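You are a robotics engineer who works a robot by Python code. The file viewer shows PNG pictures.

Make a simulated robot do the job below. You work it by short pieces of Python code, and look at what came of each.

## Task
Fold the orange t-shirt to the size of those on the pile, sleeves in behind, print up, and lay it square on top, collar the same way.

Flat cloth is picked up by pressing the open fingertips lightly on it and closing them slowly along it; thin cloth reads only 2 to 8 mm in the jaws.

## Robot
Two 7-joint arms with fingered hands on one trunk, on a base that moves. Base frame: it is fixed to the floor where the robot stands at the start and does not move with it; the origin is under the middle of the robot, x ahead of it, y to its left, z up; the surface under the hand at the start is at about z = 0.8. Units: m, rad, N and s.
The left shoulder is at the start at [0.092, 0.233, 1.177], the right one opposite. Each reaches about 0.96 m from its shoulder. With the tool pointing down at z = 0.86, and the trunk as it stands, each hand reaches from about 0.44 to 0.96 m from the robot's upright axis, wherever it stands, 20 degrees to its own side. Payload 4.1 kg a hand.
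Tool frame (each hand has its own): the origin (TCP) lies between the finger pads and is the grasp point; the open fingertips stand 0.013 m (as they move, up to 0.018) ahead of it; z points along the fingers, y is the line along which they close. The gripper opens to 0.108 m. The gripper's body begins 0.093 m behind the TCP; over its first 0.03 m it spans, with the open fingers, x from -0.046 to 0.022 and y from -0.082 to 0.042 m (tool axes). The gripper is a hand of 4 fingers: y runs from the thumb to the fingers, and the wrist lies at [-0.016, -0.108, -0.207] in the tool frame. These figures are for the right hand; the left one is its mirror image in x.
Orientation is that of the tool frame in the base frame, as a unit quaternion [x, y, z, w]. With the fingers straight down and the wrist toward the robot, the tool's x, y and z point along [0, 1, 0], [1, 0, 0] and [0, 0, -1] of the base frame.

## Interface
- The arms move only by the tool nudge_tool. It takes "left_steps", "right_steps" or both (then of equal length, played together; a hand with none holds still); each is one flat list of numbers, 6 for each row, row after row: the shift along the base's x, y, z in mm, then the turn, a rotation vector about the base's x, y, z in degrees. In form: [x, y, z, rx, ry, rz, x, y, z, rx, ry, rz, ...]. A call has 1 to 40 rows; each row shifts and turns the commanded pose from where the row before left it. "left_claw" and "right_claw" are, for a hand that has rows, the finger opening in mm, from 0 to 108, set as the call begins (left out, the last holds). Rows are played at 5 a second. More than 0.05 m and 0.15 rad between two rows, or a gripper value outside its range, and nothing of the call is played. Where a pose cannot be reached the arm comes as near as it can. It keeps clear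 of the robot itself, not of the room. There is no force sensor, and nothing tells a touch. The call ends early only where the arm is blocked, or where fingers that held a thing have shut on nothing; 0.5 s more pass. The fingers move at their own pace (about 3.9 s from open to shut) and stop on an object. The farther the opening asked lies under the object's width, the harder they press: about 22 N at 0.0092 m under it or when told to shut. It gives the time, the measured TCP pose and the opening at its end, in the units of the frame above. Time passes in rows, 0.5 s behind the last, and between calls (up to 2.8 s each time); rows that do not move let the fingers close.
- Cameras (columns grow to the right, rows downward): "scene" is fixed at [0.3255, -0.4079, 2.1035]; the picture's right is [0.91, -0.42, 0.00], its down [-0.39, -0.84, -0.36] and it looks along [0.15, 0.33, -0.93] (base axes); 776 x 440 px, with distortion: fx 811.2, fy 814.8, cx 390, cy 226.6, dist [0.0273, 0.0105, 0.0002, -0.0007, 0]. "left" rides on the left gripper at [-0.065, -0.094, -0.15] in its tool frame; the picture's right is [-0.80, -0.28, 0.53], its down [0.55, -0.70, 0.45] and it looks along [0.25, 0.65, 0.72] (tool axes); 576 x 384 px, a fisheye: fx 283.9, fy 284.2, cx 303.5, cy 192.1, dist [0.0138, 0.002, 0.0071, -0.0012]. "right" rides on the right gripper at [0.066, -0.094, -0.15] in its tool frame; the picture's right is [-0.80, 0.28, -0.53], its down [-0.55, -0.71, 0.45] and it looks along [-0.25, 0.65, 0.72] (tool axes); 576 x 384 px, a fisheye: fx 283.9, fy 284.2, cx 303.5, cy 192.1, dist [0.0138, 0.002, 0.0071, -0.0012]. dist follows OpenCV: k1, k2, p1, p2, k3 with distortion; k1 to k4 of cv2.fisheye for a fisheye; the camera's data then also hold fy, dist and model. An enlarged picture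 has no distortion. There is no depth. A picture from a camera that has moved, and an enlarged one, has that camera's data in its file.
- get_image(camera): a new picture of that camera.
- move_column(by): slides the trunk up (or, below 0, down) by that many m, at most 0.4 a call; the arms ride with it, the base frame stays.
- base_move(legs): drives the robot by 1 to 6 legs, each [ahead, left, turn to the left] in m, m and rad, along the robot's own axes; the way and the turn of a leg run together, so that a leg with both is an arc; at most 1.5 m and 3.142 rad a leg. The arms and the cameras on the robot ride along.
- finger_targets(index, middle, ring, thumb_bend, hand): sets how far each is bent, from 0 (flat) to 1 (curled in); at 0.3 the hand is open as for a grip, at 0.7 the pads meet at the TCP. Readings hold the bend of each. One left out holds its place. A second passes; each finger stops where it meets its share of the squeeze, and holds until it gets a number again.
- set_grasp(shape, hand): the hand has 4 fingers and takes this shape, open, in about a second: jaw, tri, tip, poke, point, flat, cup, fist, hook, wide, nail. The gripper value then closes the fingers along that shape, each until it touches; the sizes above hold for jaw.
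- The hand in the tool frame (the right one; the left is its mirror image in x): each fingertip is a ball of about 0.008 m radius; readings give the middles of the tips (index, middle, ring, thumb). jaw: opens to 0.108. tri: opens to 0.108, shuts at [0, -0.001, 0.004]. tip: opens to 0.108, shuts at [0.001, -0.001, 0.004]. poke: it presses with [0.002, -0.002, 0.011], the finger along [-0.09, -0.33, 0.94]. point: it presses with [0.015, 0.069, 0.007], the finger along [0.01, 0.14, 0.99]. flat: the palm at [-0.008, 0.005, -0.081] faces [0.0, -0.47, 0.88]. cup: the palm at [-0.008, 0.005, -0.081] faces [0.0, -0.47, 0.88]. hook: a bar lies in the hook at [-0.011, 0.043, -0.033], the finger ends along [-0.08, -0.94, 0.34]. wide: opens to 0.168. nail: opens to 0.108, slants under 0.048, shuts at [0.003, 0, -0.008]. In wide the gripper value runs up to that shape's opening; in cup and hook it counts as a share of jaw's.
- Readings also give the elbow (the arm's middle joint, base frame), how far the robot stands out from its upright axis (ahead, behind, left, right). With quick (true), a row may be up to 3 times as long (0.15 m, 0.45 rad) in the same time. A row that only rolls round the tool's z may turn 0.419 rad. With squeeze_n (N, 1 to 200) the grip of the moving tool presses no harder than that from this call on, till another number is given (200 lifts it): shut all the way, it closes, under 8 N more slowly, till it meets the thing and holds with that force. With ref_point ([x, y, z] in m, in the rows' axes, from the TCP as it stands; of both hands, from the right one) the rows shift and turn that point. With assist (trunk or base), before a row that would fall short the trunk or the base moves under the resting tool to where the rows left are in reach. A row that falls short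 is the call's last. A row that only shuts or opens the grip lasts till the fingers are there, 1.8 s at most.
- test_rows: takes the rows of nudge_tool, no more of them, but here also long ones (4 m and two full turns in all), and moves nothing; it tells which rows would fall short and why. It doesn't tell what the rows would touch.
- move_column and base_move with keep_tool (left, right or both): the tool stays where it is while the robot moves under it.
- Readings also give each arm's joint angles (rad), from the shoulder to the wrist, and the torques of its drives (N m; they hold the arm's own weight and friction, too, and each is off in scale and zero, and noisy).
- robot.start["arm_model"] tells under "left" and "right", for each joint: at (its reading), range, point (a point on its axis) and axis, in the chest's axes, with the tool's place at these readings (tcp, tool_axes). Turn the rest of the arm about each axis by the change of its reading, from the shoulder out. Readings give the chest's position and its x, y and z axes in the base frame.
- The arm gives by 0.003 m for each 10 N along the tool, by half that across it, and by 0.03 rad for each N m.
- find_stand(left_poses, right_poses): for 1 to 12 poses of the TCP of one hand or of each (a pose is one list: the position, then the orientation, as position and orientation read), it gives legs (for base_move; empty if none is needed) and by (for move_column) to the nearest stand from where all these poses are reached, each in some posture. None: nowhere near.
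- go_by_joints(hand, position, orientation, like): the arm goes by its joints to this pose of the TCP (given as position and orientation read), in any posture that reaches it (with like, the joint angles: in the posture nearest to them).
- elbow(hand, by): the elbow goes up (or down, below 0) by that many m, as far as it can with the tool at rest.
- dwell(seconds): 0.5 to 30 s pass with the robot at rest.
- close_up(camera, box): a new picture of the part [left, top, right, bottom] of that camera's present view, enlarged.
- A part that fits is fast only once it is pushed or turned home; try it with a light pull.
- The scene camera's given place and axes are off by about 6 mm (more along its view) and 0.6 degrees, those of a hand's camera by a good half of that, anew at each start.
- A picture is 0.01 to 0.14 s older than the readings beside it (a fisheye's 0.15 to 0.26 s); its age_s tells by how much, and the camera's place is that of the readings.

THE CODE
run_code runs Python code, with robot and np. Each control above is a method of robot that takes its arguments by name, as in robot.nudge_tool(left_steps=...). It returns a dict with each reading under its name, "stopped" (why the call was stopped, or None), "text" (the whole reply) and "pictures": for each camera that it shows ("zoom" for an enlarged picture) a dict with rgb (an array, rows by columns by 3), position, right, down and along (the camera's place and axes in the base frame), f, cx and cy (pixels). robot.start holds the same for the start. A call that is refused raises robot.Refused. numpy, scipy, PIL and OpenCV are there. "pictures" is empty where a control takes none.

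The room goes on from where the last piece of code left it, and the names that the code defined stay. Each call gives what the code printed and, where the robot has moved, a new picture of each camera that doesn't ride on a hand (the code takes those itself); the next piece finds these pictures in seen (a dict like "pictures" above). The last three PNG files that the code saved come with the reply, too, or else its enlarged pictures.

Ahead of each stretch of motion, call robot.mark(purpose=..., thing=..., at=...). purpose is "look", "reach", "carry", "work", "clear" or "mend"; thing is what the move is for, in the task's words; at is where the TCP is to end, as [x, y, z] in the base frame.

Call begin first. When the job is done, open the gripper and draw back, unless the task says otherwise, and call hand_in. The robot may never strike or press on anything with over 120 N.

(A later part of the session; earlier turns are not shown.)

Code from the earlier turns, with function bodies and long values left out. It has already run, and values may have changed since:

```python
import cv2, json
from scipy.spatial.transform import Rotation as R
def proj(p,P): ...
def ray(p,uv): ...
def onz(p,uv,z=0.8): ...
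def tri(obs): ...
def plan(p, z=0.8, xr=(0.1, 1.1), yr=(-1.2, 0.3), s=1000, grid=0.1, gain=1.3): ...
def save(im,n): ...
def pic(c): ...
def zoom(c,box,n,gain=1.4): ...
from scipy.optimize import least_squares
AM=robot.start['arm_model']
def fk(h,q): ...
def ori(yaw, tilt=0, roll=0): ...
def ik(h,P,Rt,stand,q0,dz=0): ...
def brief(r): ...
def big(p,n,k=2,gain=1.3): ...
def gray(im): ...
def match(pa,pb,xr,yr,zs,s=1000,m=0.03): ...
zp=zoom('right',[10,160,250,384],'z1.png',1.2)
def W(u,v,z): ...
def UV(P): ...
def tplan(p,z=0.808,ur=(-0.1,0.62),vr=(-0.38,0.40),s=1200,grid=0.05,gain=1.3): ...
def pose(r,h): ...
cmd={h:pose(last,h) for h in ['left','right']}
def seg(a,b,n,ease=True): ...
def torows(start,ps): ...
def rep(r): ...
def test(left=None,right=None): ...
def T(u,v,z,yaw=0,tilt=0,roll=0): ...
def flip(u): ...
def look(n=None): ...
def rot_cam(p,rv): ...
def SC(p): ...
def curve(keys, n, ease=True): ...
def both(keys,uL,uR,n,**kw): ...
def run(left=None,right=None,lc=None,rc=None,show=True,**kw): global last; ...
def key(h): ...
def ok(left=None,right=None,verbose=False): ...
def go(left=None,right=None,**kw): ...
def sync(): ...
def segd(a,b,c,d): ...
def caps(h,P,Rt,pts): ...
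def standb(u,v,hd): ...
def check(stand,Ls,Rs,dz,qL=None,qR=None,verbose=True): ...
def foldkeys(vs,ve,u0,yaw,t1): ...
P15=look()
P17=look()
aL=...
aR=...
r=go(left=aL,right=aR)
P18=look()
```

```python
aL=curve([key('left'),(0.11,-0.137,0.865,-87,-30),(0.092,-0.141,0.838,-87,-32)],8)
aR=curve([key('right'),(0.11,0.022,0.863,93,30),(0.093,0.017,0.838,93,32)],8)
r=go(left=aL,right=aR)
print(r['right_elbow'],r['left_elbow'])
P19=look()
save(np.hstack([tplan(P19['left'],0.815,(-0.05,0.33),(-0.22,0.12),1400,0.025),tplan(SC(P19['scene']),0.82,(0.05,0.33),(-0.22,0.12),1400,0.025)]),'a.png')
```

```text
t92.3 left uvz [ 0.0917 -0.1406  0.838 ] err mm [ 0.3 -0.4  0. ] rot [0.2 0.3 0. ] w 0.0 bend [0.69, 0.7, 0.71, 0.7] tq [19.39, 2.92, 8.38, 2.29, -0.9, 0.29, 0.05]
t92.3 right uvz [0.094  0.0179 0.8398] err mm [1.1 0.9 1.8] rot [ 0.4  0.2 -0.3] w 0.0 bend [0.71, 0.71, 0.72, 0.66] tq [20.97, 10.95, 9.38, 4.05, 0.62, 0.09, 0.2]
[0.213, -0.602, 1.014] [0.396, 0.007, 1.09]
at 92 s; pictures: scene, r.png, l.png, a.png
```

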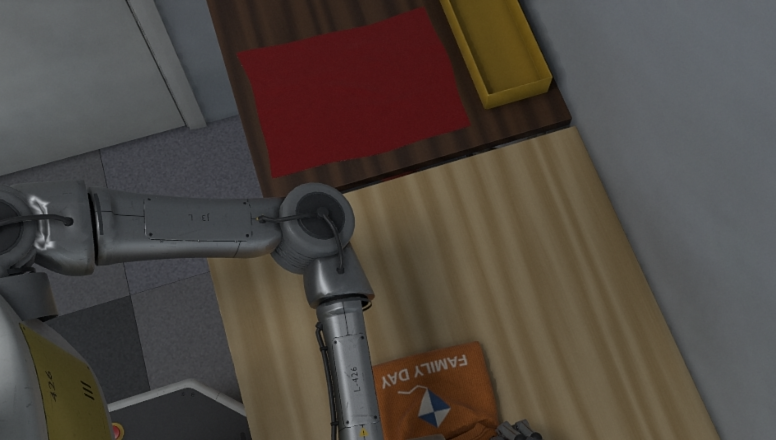

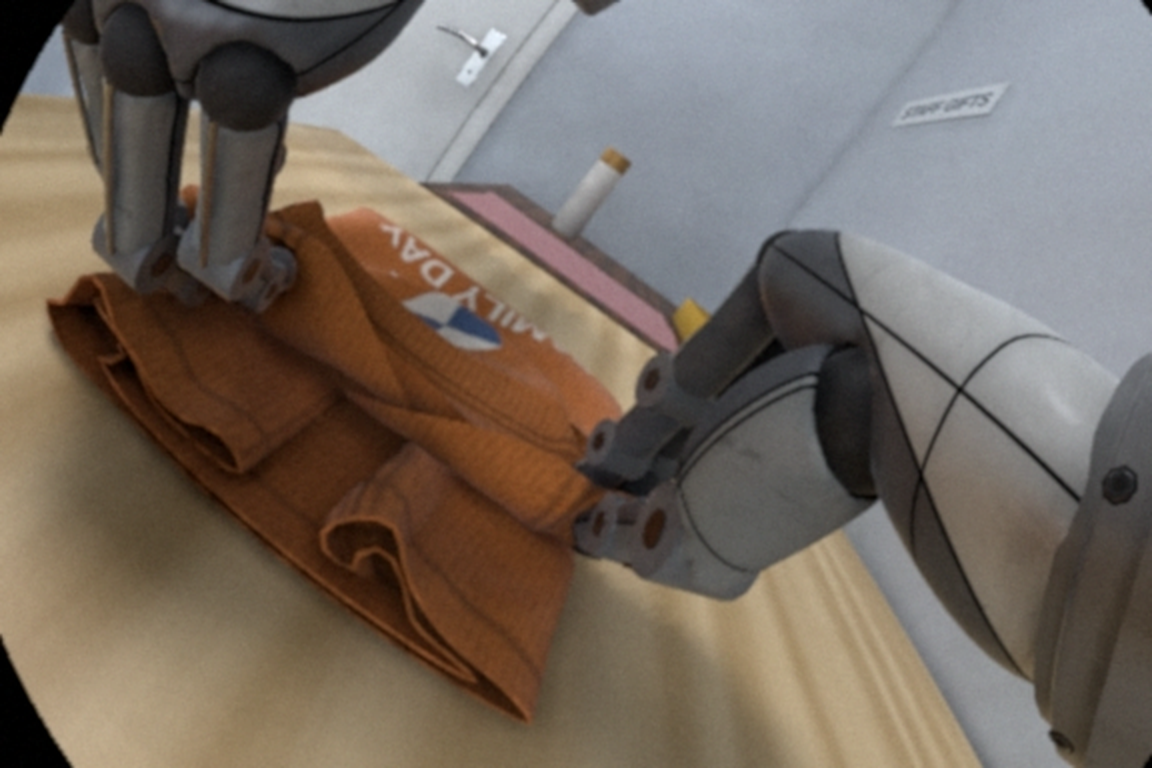

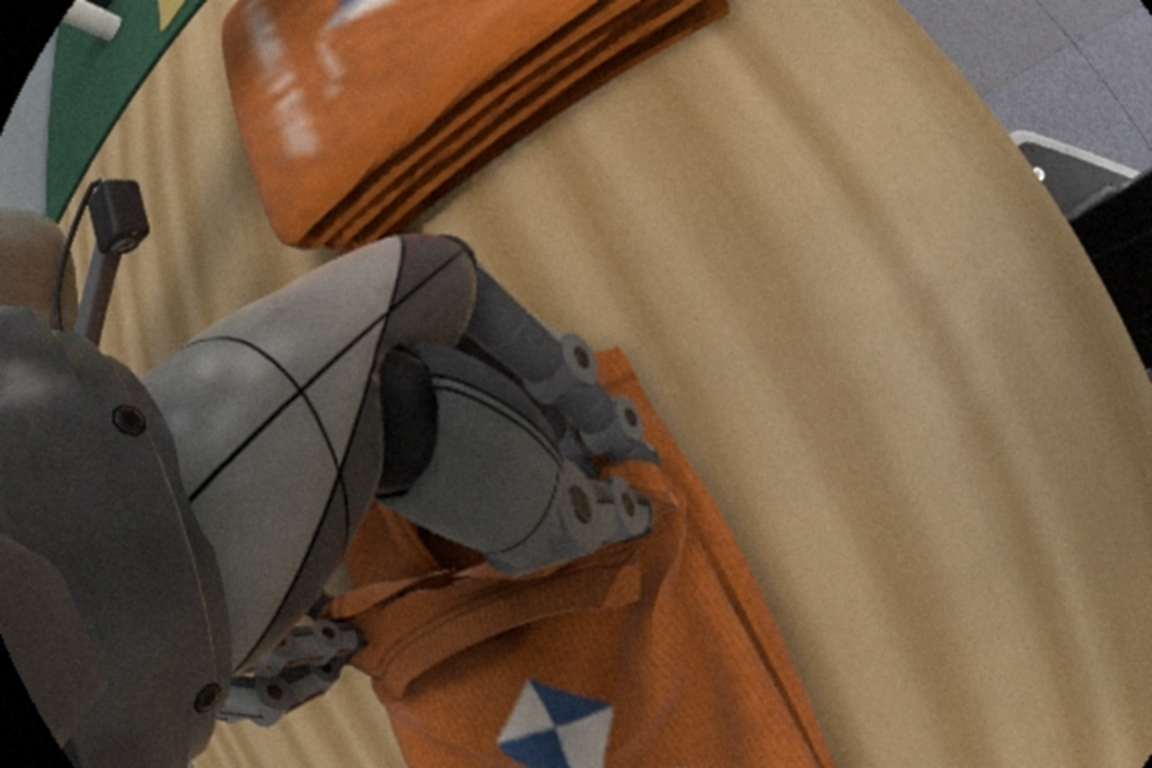

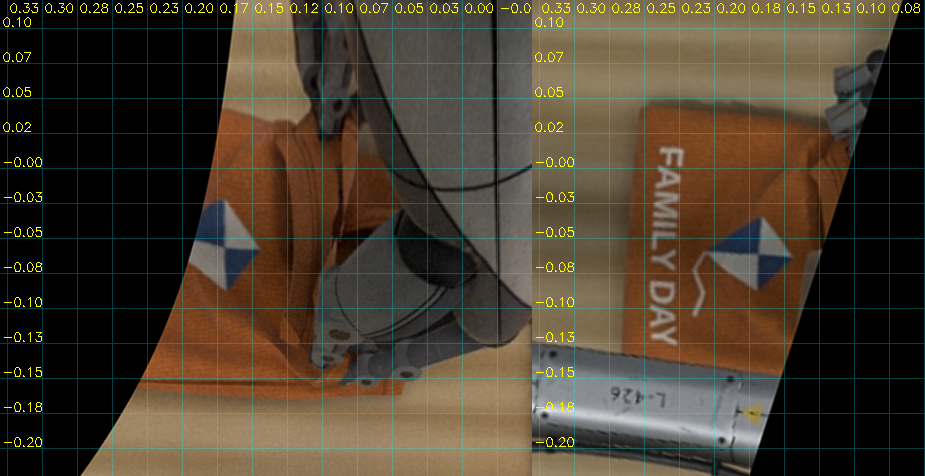

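```python
r=go(left=curve([key('left'),(0.082,-0.143,0.839,-87,-32)],2),right=curve([key('right'),(0.082,0.016,0.839,93,32)],2))
robot.mark(purpose='clear',thing='orange t-shirt, cross fold',at=list(W(0.06,-0.143,0.846)))
r=go(left=curve([key('left'),(0.058,-0.144,0.846,-87,-20)],8),right=curve([key('right'),(0.058,0.015,0.846,93,20)],8),lc=44,rc=44)
P20=look()
save(np.hstack([tplan(P20['left'],0.82,(-0.05,0.33),(-0.22,0.12),1400,0.025),tplan(SC(P20['scene']),0.82,(0.05,0.33),(-0.22,0.12),1400,0.025)]),'a.png')
```

```text
t93.4 left uvz [ 0.0817 -0.142   0.8391] err mm [ 0.9 -0.4  0.1] rot [0.1 0.3 0. ] w 0.0 bend [0.69, 0.7, 0.71, 0.7] tq [18.89, 3.12, 8.48, 1.36, -0.85, 0.33, 0.22]
t93.4 right uvz [0.083  0.0165 0.8404] err mm [0.7 0.9 1.4] rot [ 0.3  0.2 -0.3] w 0.0 bend [0.71, 0.71, 0.72, 0.66] tq [20.83, 12.05, 10.02, 3.59, 0.74, 0.0, 0.17]
t96.1 left uvz [ 0.0575 -0.1441  0.8462] err mm [-0.1 -0.5  0.2] rot [ 0.2  0.1 -0. ] w 0.0442 bend [0.54, 0.54, 0.54, 0.54] tq [19.12, 2.92, 7.87, 3.05, -0.88, 0.44, 0.04]
t96.1 right uvz [0.0583 0.0154 0.847 ] err mm [0.4 0.2 1. ] rot [-0.   0.2 -0.1] w 0.0452 bend [0.54, 0.54, 0.54, 0.52] tq [20.5, 11.93, 10.62, 3.22, 0.5, 0.16, 0.14]
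at 96 s; pictures: scene, r.png, l.png, a.png
```

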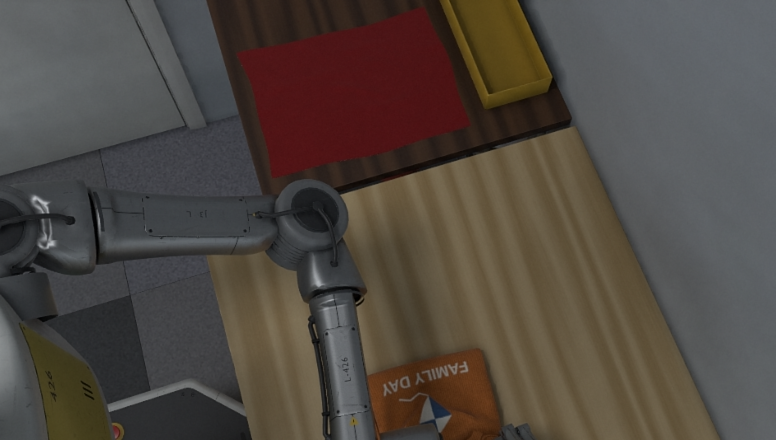

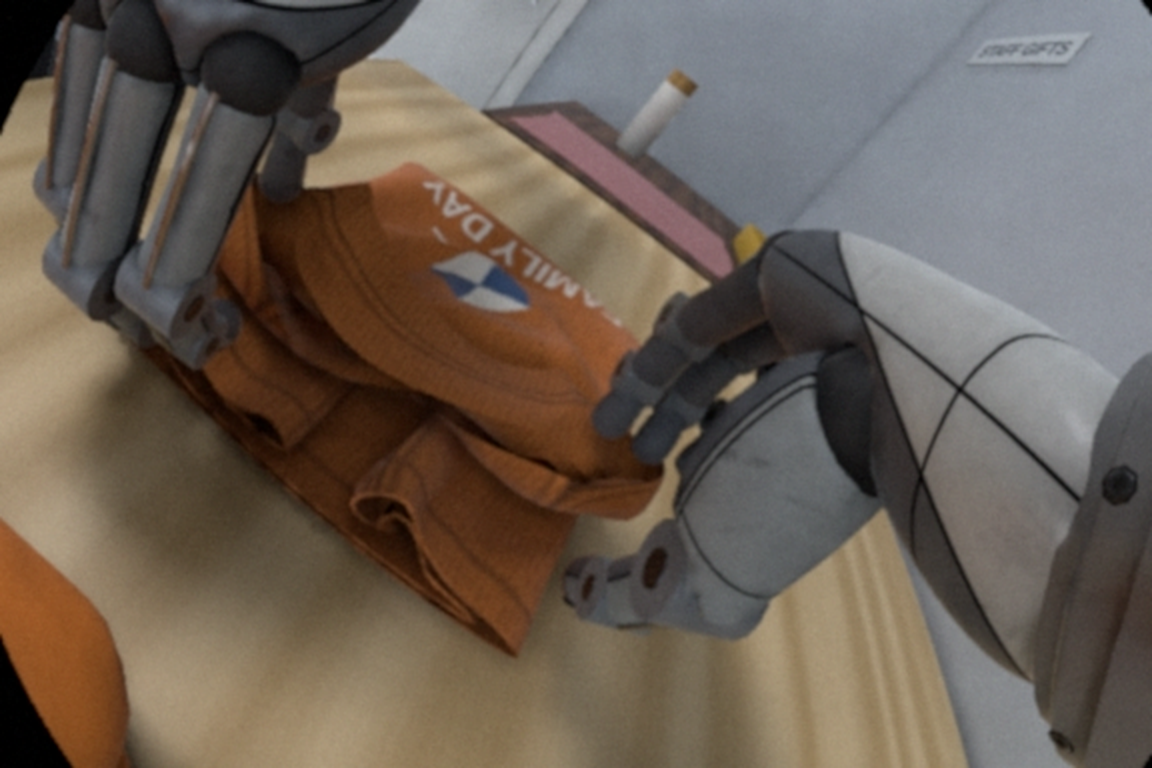

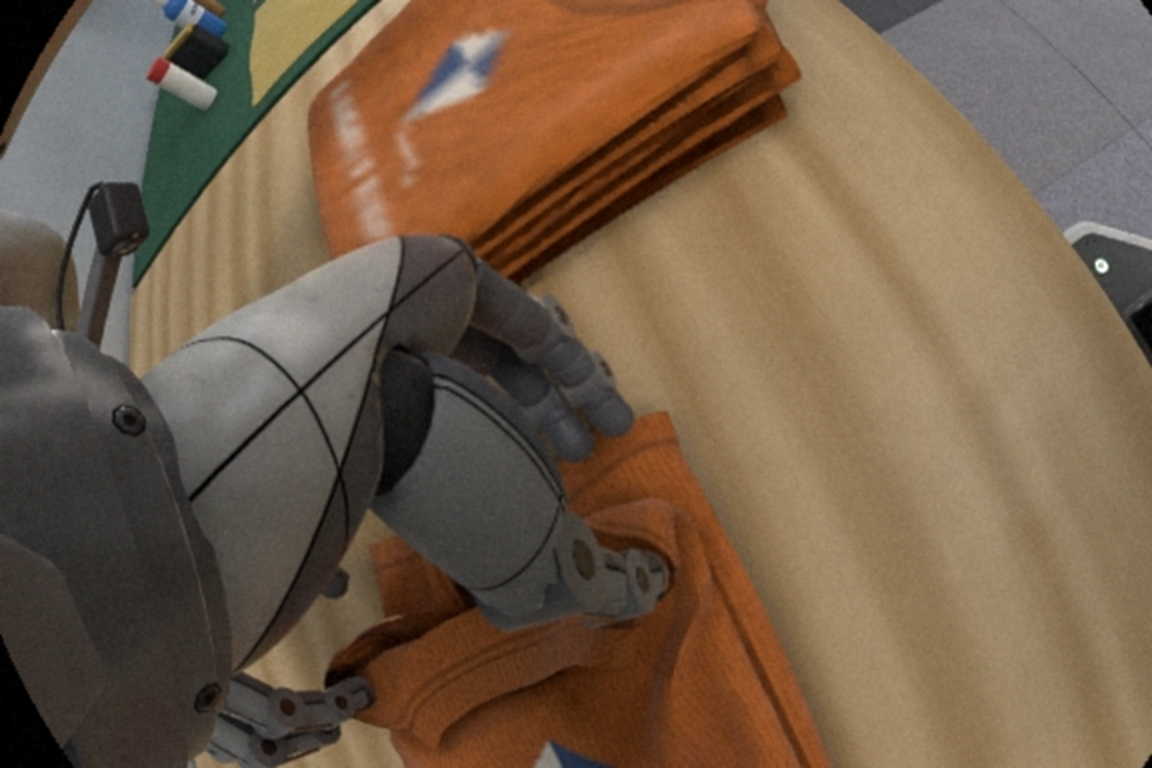

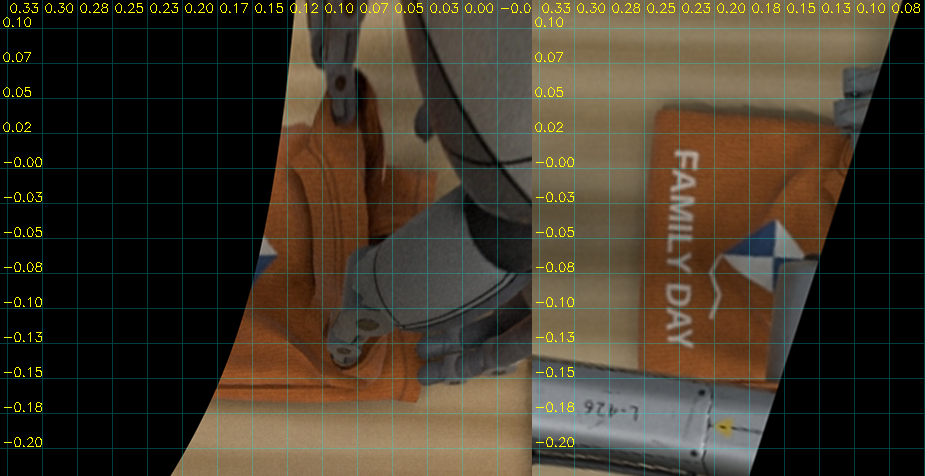

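```python
robot.mark(purpose='work',thing='orange t-shirt, smooth the collar out',at=list(W(0.012,-0.143,0.84)))
r=go(left=curve([key('left'),(0.05,-0.141,0.843,-87,-8),(0.03,-0.141,0.841,-87,-3),(0.012,-0.142,0.839,-87,0)],8),right=curve([key('right'),(0.05,0.012,0.842,93,8),(0.03,0.011,0.840,93,3),(0.010,0.010,0.838,93,0)],8))
P21=look()
save(np.hstack([tplan(P21['right'],0.82,(-0.05,0.33),(-0.22,0.12),1400,0.025),tplan(SC(P21['scene']),0.82,(0.05,0.33),(-0.22,0.12),1400,0.025)]),'a.png')
```

```text
t98.3 left uvz [ 0.0119 -0.142   0.8393] err mm [ 0.  -0.1  0.3] rot [ 0.2  0.2 -0.1] w 0.0442 bend [0.54, 0.54, 0.54, 0.54] tq [19.88, 0.02, 8.4, 3.94, -0.91, 0.95, 0.1]
t98.3 right uvz [0.0101 0.0101 0.8389] err mm [0.1 0.1 0.9] rot [ 0.4  0.2 -0.3] w 0.0452 bend [0.54, 0.54, 0.54, 0.52] tq [20.91, 11.33, 11.36, 1.86, 0.04, 0.08, 0.12]
at 98 s; pictures: scene, r.png, l.png, a.png
```

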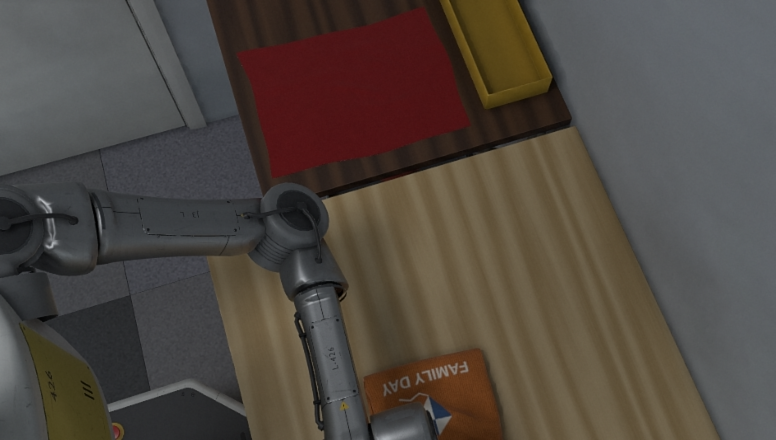

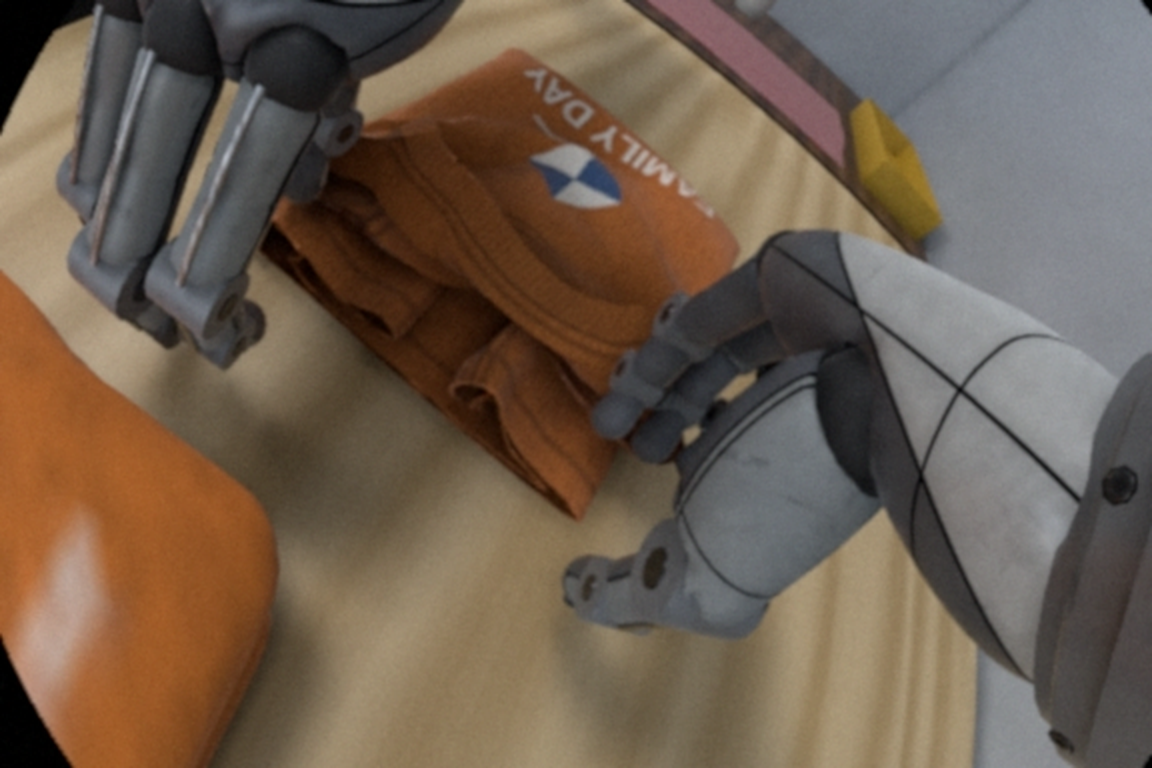

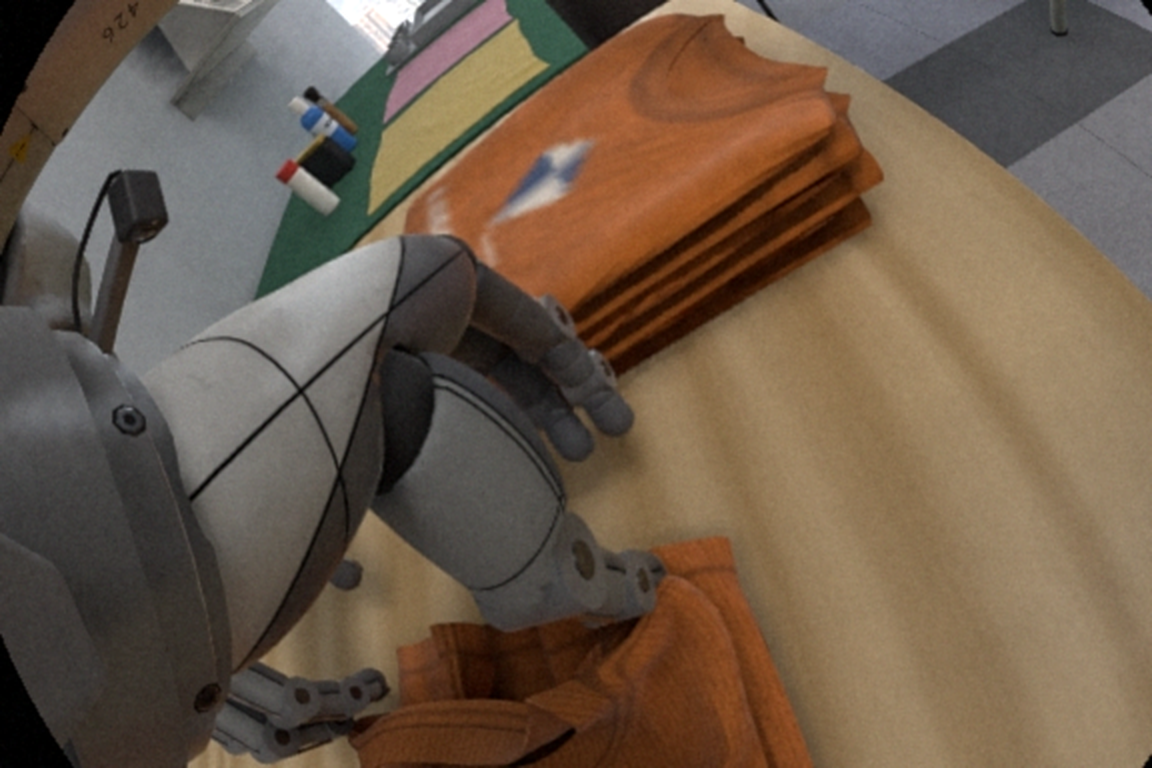

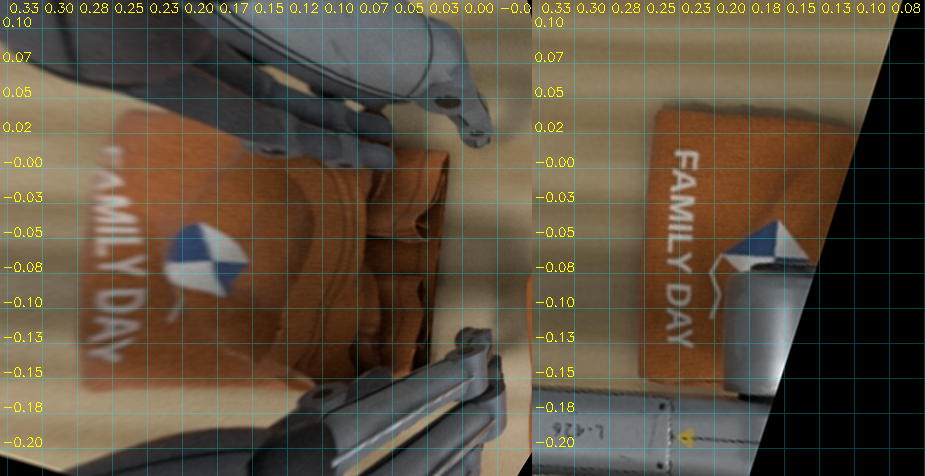

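```python
z=zoom('right',[140,20,380,260],'z1.png',1.7)
z2=zoom('left',[170,260,410,384],'z2.png',1.6)
z3=zoom('right',[170,40,290,160],'z3.png',1.7)
```

```text
at 98 s; pictures: z1.png, z2.png, z3.png
```

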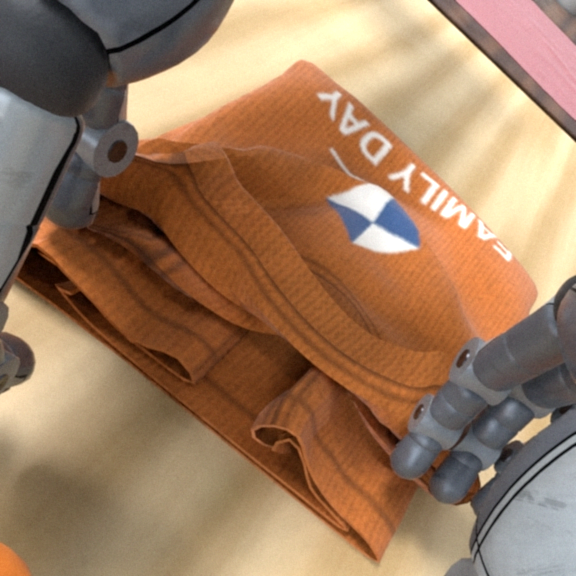

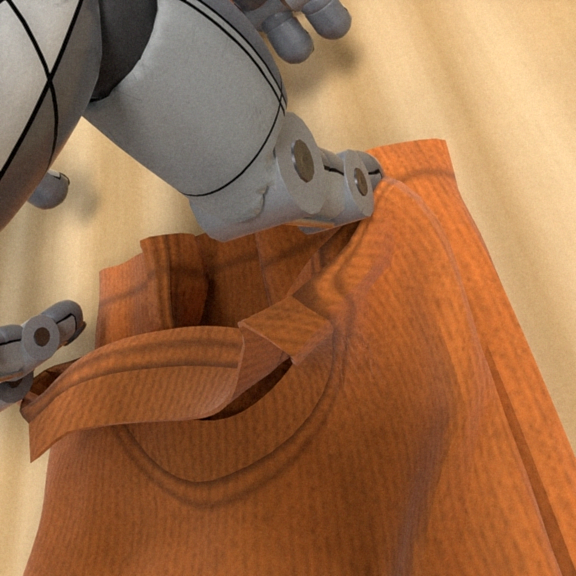

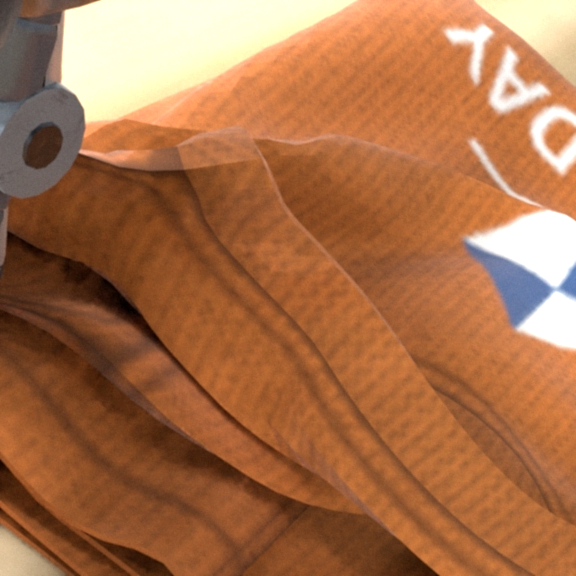

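```python
zs_=zoom('scene',[390,360,480,440],'z3.png',1.6)
print(tri([(SC(P21['scene']),(430.5,396)),(z,(420,249))])[0], UV(tri([(SC(P21['scene']),(430.5,396)),(z,(420,249))])[0]))
# collar edge: epipolar search between left and right zooms
def epi(pa,uv,pb,img,zs,col):
    for zz in zs:
        X=onz(pa,uv,zz); q=proj(pb,X); cv2.circle(img,(int(q[0]),int(q[1])),3,col,-1); cv2.putText(img,f'{zz:.2f}'[2:],(int(q[0])+4,int(q[1])),0,0.35,col,1)
img=np.clip(z['rgb']*1.7,0,255).astype(np.uint8).copy()
for uv,col in [((30,462),(255,255,0)),((200,418),(0,255,0)),((290,365),(0,255,255)),((205,505),(255,0,255)),((120,425),(0,0,255))]:
    epi(z2,uv,z,img,[0.81,0.82,0.83,0.84,0.85,0.86],col); print(uv,[UV(onz(z2,uv,zz)).round(3) for zz in(0.82,0.84)])
save(cv2.resize(img,None,fx=2,fy=2),'a.png')
```

```text
[ 0.49583797 -0.22940333  0.81534197] [ 0.19338293 -0.04673292  0.81534197]
(30, 462) [array([0.076, 0.031, 0.82 ]), array([0.078, 0.003, 0.84 ])]
(200, 418) [array([ 0.082, -0.055,  0.82 ]), array([ 0.084, -0.073,  0.84 ])]
(290, 365) [array([ 0.077, -0.093,  0.82 ]), array([ 0.08 , -0.107,  0.84 ])]
(205, 505) [array([ 0.103, -0.054,  0.82 ]), array([ 0.103, -0.072,  0.84 ])]
(120, 425) [array([ 0.075, -0.017,  0.82 ]), array([ 0.078, -0.04 ,  0.84 ])]
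at 98 s; pictures: z3.png, a.png
```

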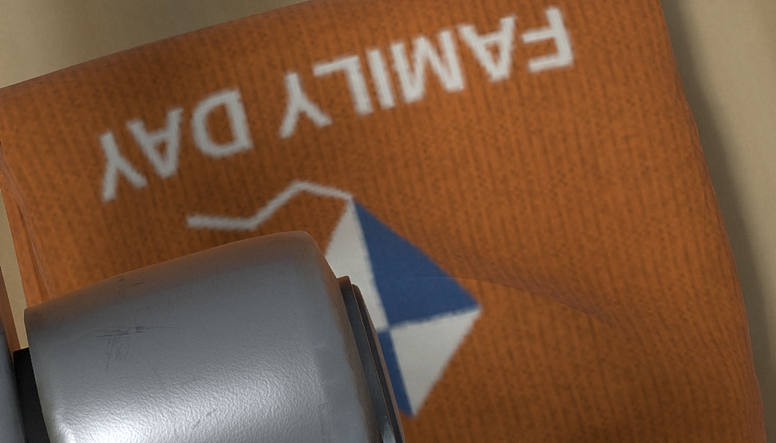

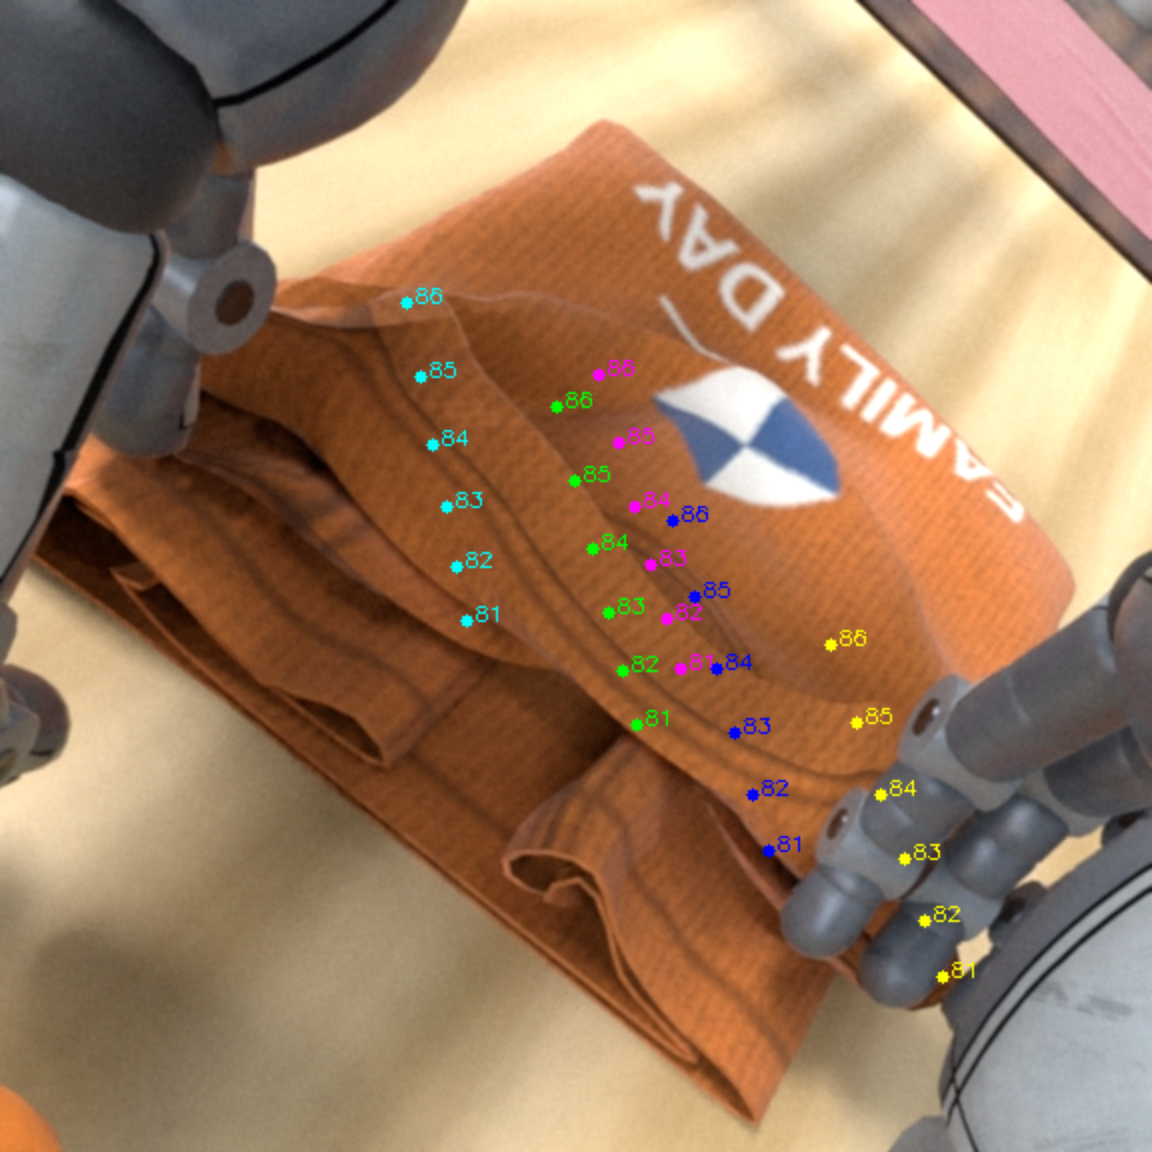

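```python
robot.mark(purpose='mend',thing='orange t-shirt, turn the flipped collar out',at=list(W(0.0,-0.04,0.838)))
aL=curve([key('left'),(0.014,-0.15,0.88,-85,0),(0.08,-0.19,0.925,-60,0),(0.16,-0.20,0.94,-30,0)],14)
aR=curve([key('right'),(0.012,0.008,0.868,93,0),(0.05,-0.02,0.888,93,0),(0.078,-0.036,0.873,93,0),(0.080,-0.040,0.847,93,0)],14)
r=go(left=aL,right=aR)
P22=look()
r=go(right=curve([key('right'),(0.055,-0.041,0.845,93,0),(0.025,-0.042,0.839,93,0),(-0.005,-0.043,0.836,93,0)],9))
P23=look()
z=zoom('right',[140,20,380,260],'z1.png',1.5)
```

```text
t101.7 left uvz [ 0.1599 -0.1997  0.941 ] err mm [ 0.3 -0.2  1. ] rot [ 0.1 -0.1 -0.1] w 0.044 bend [0.54, 0.54, 0.54, 0.54] tq [16.0, 1.42, 5.27, 4.05, -1.2, 0.21, 0.0]
t101.7 right uvz [ 0.0804 -0.0396  0.8487] err mm [0.4 0.4 1.7] rot [ 0.4  0.2 -0.3] w 0.0452 bend [0.54, 0.54, 0.54, 0.52] tq [18.49, 11.06, 11.56, 2.39, -0.3, 0.39, 0.11]
t103.8 left uvz [ 0.1601 -0.1993  0.9412] err mm [0.7 0.  1.2] rot [ 0.   0.  -0.1] w 0.044 bend [0.54, 0.54, 0.54, 0.54] tq [14.56, 1.52, 5.2, 3.65, -1.26, 0.32, 0.18]
t103.8 right uvz [-0.0049 -0.0428  0.8374] err mm [0.2 0.1 1.4] rot [ 0.4  0.2 -0.3] w 0.0452 bend [0.54, 0.54, 0.54, 0.52] tq [18.11, 12.17, 11.39, 1.95, -0.05, 0.24, 0.12]
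at 104 s; pictures: scene, r.png, l.png, z1.png
```

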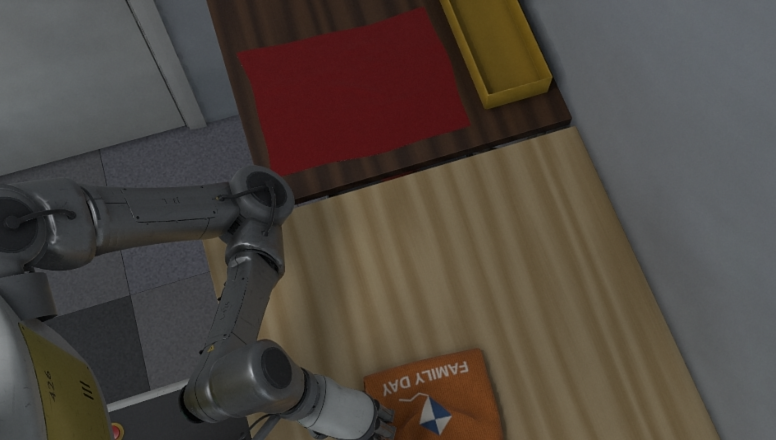

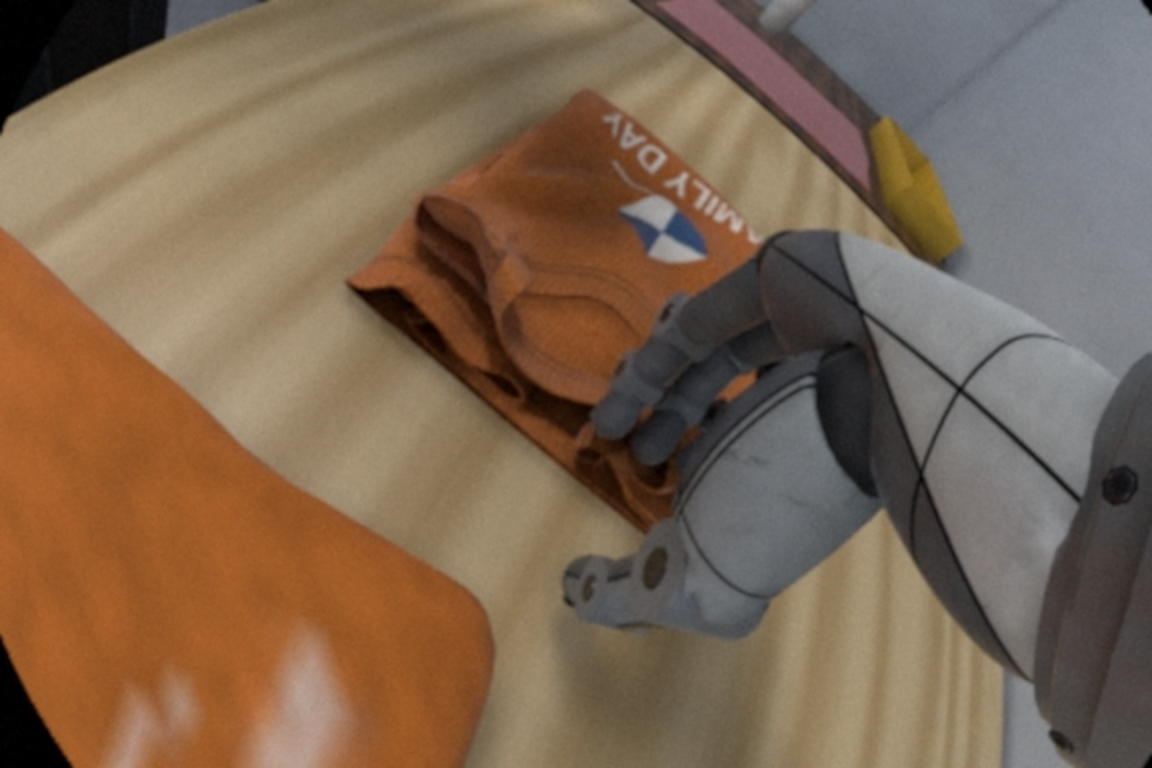

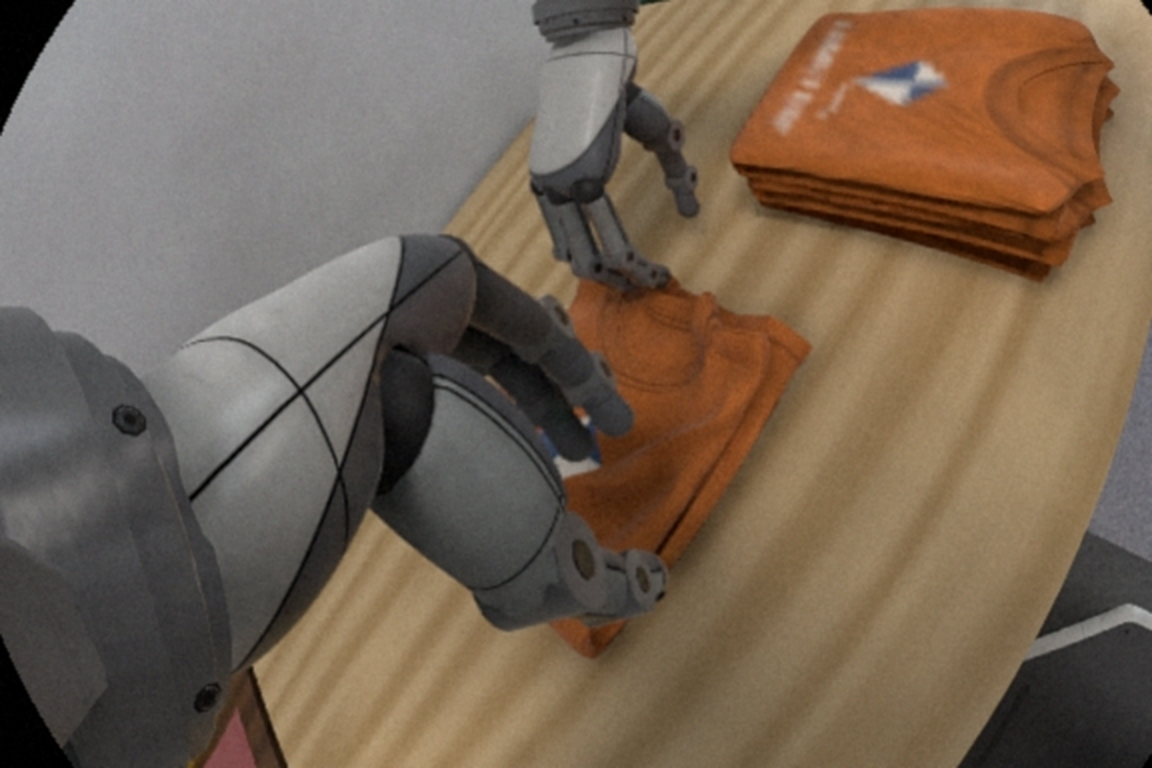

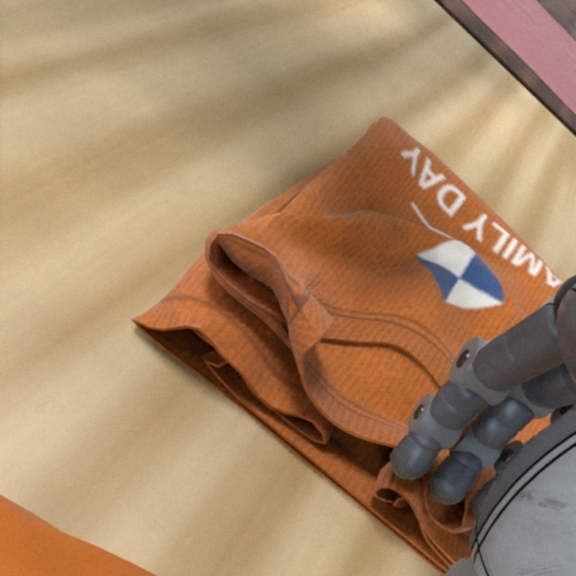

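```python
def pair(cu,cv,z,ang,half=0.067,toe=20,tilt=0):
    # ang: heading of the bundle's collar-to-bend axis (deg, 0 = +v, 90 = +u)
    a=np.radians(ang); du,dv=np.cos(a),-np.sin(a)   # to the left of the heading
    return T(cu+half*du,cv+half*dv,z,ang-toe,tilt),T(cu-half*du,cv-half*dv,z,ang+toe,tilt)
seq=[(0.06,-0.071,0.88,86),(0.06,-0.071,0.814,86),(0.12,-0.067,0.95,86),(0.12,-0.06,1.06,80),(0.0,-0.05,1.10,45),(-0.15,-0.05,1.09,2),(-0.153,-0.15,0.97,2),(-0.157,-0.245,0.885,2),(-0.157,-0.28,0.89,2),(-0.157,-0.28,0.95,2)]
PS=[pair(*s) for s in seq]; Ls=[p[0] for p in PS]; Rs=[p[1] for p in PS]
qn=[0.9,0.8,-1.0,1.8,0.6,-1.2,1.1]
res=[]
import itertools,time
t0=time.time()
for u,v,hd,dz in itertools.product([-0.25,-0.15,-0.05],[-0.66,-0.72],[10,25,40],[0.06]):
    c=check(standb(u,v,hd),Ls,Rs,dz,qn,qn,False); res.append((u,v,hd,dz,c)); print(u,v,hd,dz,*c)
print(time.time()-t0)
```

```text
-0.25 -0.66 10 0.06 0.1562 0.03 0.03
-0.25 -0.66 25 0.06 0.0417 0.03 0.03
-0.25 -0.66 40 0.06 0.0874 -0.008 0.03
-0.25 -0.72 10 0.06 0.1456 0.021 0.03
-0.25 -0.72 25 0.06 0.02 0.03 0.03
-0.25 -0.72 40 0.06 0.0679 0.018 0.03
-0.15 -0.66 10 0.06 0.0576 0.03 0.03
-0.15 -0.66 25 0.06 0.1048 -0.006 0.03
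-0.15 -0.66 40 0.06 0.1201 0.03 0.03
-0.15 -0.72 10 0.06 0.0268 0.03 0.03
-0.15 -0.72 25 0.06 0.0727 0.021 0.03
-0.15 -0.72 40 0.06 0.1173 -0.003 0.03
-0.05 -0.66 10 0.06 0.1014 0.022 0.03
-0.05 -0.66 25 0.06 0.1473 0.003 0.03
-0.05 -0.66 40 0.06 0.0813 0.03 0.03
-0.05 -0.72 10 0.06 0.0619 0.026 0.03
-0.05 -0.72 25 0.06 0.1039 0.002 0.03
-0.05 -0.72 40 0.06 0.0488 0.03 0.03
7.302428245544434
at 104 s; pictures: none, as the robot has not moved
```

```python
print(check(standb(-0.2,-0.72,20),Ls,Rs,0.06,qn,qn,True))
res=[]
for u,v,hd,dz in itertools.product([-0.3,-0.22,-0.15],[-0.72,-0.76,-0.8],[12,20,28],[0.0,0.06,0.12]):
    c=check(standb(u,v,hd),Ls,Rs,dz,qn,qn,False); res.append((c[0],u,v,hd,dz,c[1],c[2]))
for x in sorted(res)[:10]: print(*x)
```

```text
l e0.000 q[ 1.1  0.4 -1.2  1.7  0.6 -2.   2.2] elb[ 0.23 -0.42  1.06] | r e0.000 q[ 1.1  0.3 -0.7  0.9  1.4 -1.3 -0.9] elb[-0.28 -0.21  1.09] |  0.03 ('cam', 'cam')
l e0.000 q[ 1.   0.4 -1.3  1.6  0.5 -1.9  2.2] elb[ 0.22 -0.43  1.04] | r e0.000 q[ 1.1  0.2 -0.7  0.7  1.4 -1.2 -1.1] elb[-0.25 -0.23  1.08] |  0.03 ('cam', 'cam')
l e0.000 q[ 1.2  0.6 -1.2  1.8  0.7 -2.   2.1] elb[ 0.28 -0.42  1.12] | r e0.000 q[ 1.4  0.1 -0.7  0.5  1.5 -1.3 -1. ] elb[-0.2  -0.23  1.17] |  0.03 ('cam', 'cam')
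l e0.000 q[ 1.4  0.7 -1.2  1.9  0.9 -2.   2. ] elb[ 0.3  -0.42  1.21] | r e0.000 q[ 1.4  0.3 -0.7  0.8  1.4 -1.4 -0.7] elb[-0.23 -0.2   1.2 ] |  0.03 ('cam', 'cam')
l e0.000 q[ 1.4  0.6 -1.1  1.9  0.9 -1.7  1.5] elb[ 0.28 -0.4   1.23] | r e0.000 q[ 1.1  0.6 -0.5  1.7  1.1 -1.6  0.2] elb[-0.39 -0.19  1.11] |  0.03 ('cam', 'cam')
l e0.000 q[ 1.5  0.5 -1.1  1.7  1.1 -1.3  0.9] elb[ 0.22 -0.37  1.22] | r e0.000 q[ 0.8  0.7 -0.3  2.2  0.7 -2.   0.8] elb[-0.48 -0.23  1.04] |  0.03 ('cam', 'cam')
l e0.000 q[ 1.2  0.5 -1.2  2.   0.7 -1.3  1.1] elb[ 0.26 -0.41  1.13] | r e0.000 q[ 0.5  0.6 -0.5  2.4  0.4 -1.9  0.9] elb[-0.52 -0.32  0.95] |  0.03 ('cam', 'cam')
l e0.000 q[ 1.   0.5 -1.4  2.2  0.4 -1.4  1.2] elb[ 0.28 -0.46  1.05] | r e0.000 q[ 0.   0.1 -0.4  2.5 -0.2 -1.9  0.3] elb[-0.4  -0.52  0.84] |  0.03 ('cam', 'cam')
l e0.000 q[ 1.   0.6 -1.4  2.3  0.4 -1.4  1.2] elb[ 0.28 -0.47  1.05] | r e0.009 q[-0.1 -0.4 -0.3  2.5 -0.5 -1.8 -0.2] elb[-0.26 -0.61  0.86] |  0.03 ('cam', 'cam')
l e0.000 q[ 1.1  0.6 -1.3  2.4  0.6 -1.5  1.3] elb[ 0.29 -0.45  1.08] | r e0.032 q[ 0.1 -0.4 -0.3  2.5 -0.6 -2.  -0.2] elb[-0.24 -0.56  0.87] |  0.03 ('cam', 'cam')
(np.float64(0.0321), np.float64(0.03), np.float64(0.03))
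0.0161 -0.22 -0.72 20 0.12 0.03 0.03
0.0164 -0.15 -0.72 12 0.12 0.03 0.03
0.0167 -0.22 -0.76 28 0.12 0.03 0.03
0.0177 -0.15 -0.76 20 0.12 0.026 0.03
0.0208 -0.15 -0.8 28 0.12 0.018 0.03
0.0217 -0.22 -0.72 20 0.06 0.03 0.03
0.025 -0.22 -0.72 28 0.12 0.03 0.03
0.0257 -0.22 -0.76 28 0.06 0.03 0.03
0.031 -0.15 -0.76 12 0.06 0.018 0.03
0.0316 -0.15 -0.8 20 0.06 0.012 0.03
at 104 s; pictures: none, as the robot has not moved
```

```python
def ikm(h,P,Rt,stand,q0,dz,mg):
    Rb=R.from_euler('z',stand[2],degrees=True).as_matrix(); c=np.array([stand[0],stand[1],1.1578+dz])+Rb@np.array([0.006,0,0])
    Pl=Rb.T@(np.array(P)-c); Rl=Rb.T@Rt
    rg=np.array(AM[h]['range']); lo=rg[:,0]+mg; hi=rg[:,1]-mg; lo[3]+=0.3
    q0=np.clip(q0,lo+1e-4,hi-1e-4)
    def f(q):
        p,r,_=fk(h,q); return np.r_[p-Pl,0.3*R.from_matrix(r@Rl.T).as_rotvec(),0.002*(q-q0)]
    s=least_squares(f,q0,bounds=(lo,hi),max_nfev=40)
    return np.linalg.norm(s.fun[:6])
def score(st,idx,dz,mg=0.3):
    return max(ikm(h,*PS[i][j],st,np.array(qn),dz,mg) for i in idx for j,h in enumerate(['left','right']))
res=[(round(score(standb(u,v,hd),[1,3],dz),4),u,v,hd,dz) for u,v,hd,dz in itertools.product([-0.25,-0.18,-0.1,-0.03],[-0.62,-0.67,-0.72],[20,30,40],[0.06,0.12])]
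for x in sorted(res)[:14]: print(*x)
print()
res=[(round(score(standb(u,v,hd),[5,7,9],dz),4),u,v,hd,dz) for u,v,hd,dz in itertools.product([-0.155],[-0.76,-0.8,-0.84],[0,8],[0.06,0.12])]
for x in sorted(res)[:10]: print(*x)
```

```text
0.0001 -0.25 -0.72 30 0.06
0.0001 -0.25 -0.72 40 0.06
0.0001 -0.25 -0.72 40 0.12
0.0001 -0.25 -0.67 20 0.06
0.0001 -0.25 -0.67 30 0.06
0.0001 -0.25 -0.67 30 0.12
0.0001 -0.25 -0.67 40 0.06
0.0001 -0.25 -0.67 40 0.12
0.0001 -0.25 -0.62 30 0.06
0.0001 -0.25 -0.62 30 0.12
0.0001 -0.25 -0.62 40 0.06
0.0001 -0.25 -0.62 40 0.12
0.0001 -0.18 -0.72 30 0.06
0.0001 -0.18 -0.72 30 0.12

0.0 -0.155 -0.84 0 0.12
0.008 -0.155 -0.84 8 0.12
0.0104 -0.155 -0.84 0 0.06
0.0146 -0.155 -0.8 0 0.12
0.0322 -0.155 -0.8 8 0.12
0.0332 -0.155 -0.76 0 0.12
0.0367 -0.155 -0.84 8 0.06
0.0444 -0.155 -0.8 0 0.06
0.056 -0.155 -0.76 8 0.12
0.0707 -0.155 -0.8 8 0.06
at 104 s; pictures: none, as the robot has not moved
```

```python
print('leg',UV(onz(P21['left'],(530,16),0)).round(2))
ims=[tplan(p,0.0,(-1.6,0.8),(-1.8,0.2),250,0.2,1.2) for p in (P21['left'],P20['left'],zp,P15['left'],P23['left'],P23['right'])]
save(np.vstack([np.hstack(ims[:3]),np.hstack(ims[3:])]),'a.png')
for st,dz in [((-0.17,-0.70,28),0.12),((-0.17,-0.70,30),0.09)]: print(st,dz,[round(score(standb(*st),[i],dz),4) for i in (0,1,2,3)])
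```

```text
leg [-0.98 -1.45 -0.  ]
(-0.17, -0.7, 28) 0.12 [np.float64(0.0001), np.float64(0.0001), np.float64(0.0001), np.float64(0.0001)]
(-0.17, -0.7, 30) 0.09 [np.float64(0.0001), np.float64(0.0001), np.float64(0.0001), np.float64(0.0001)]
at 104 s; pictures: a.png
```

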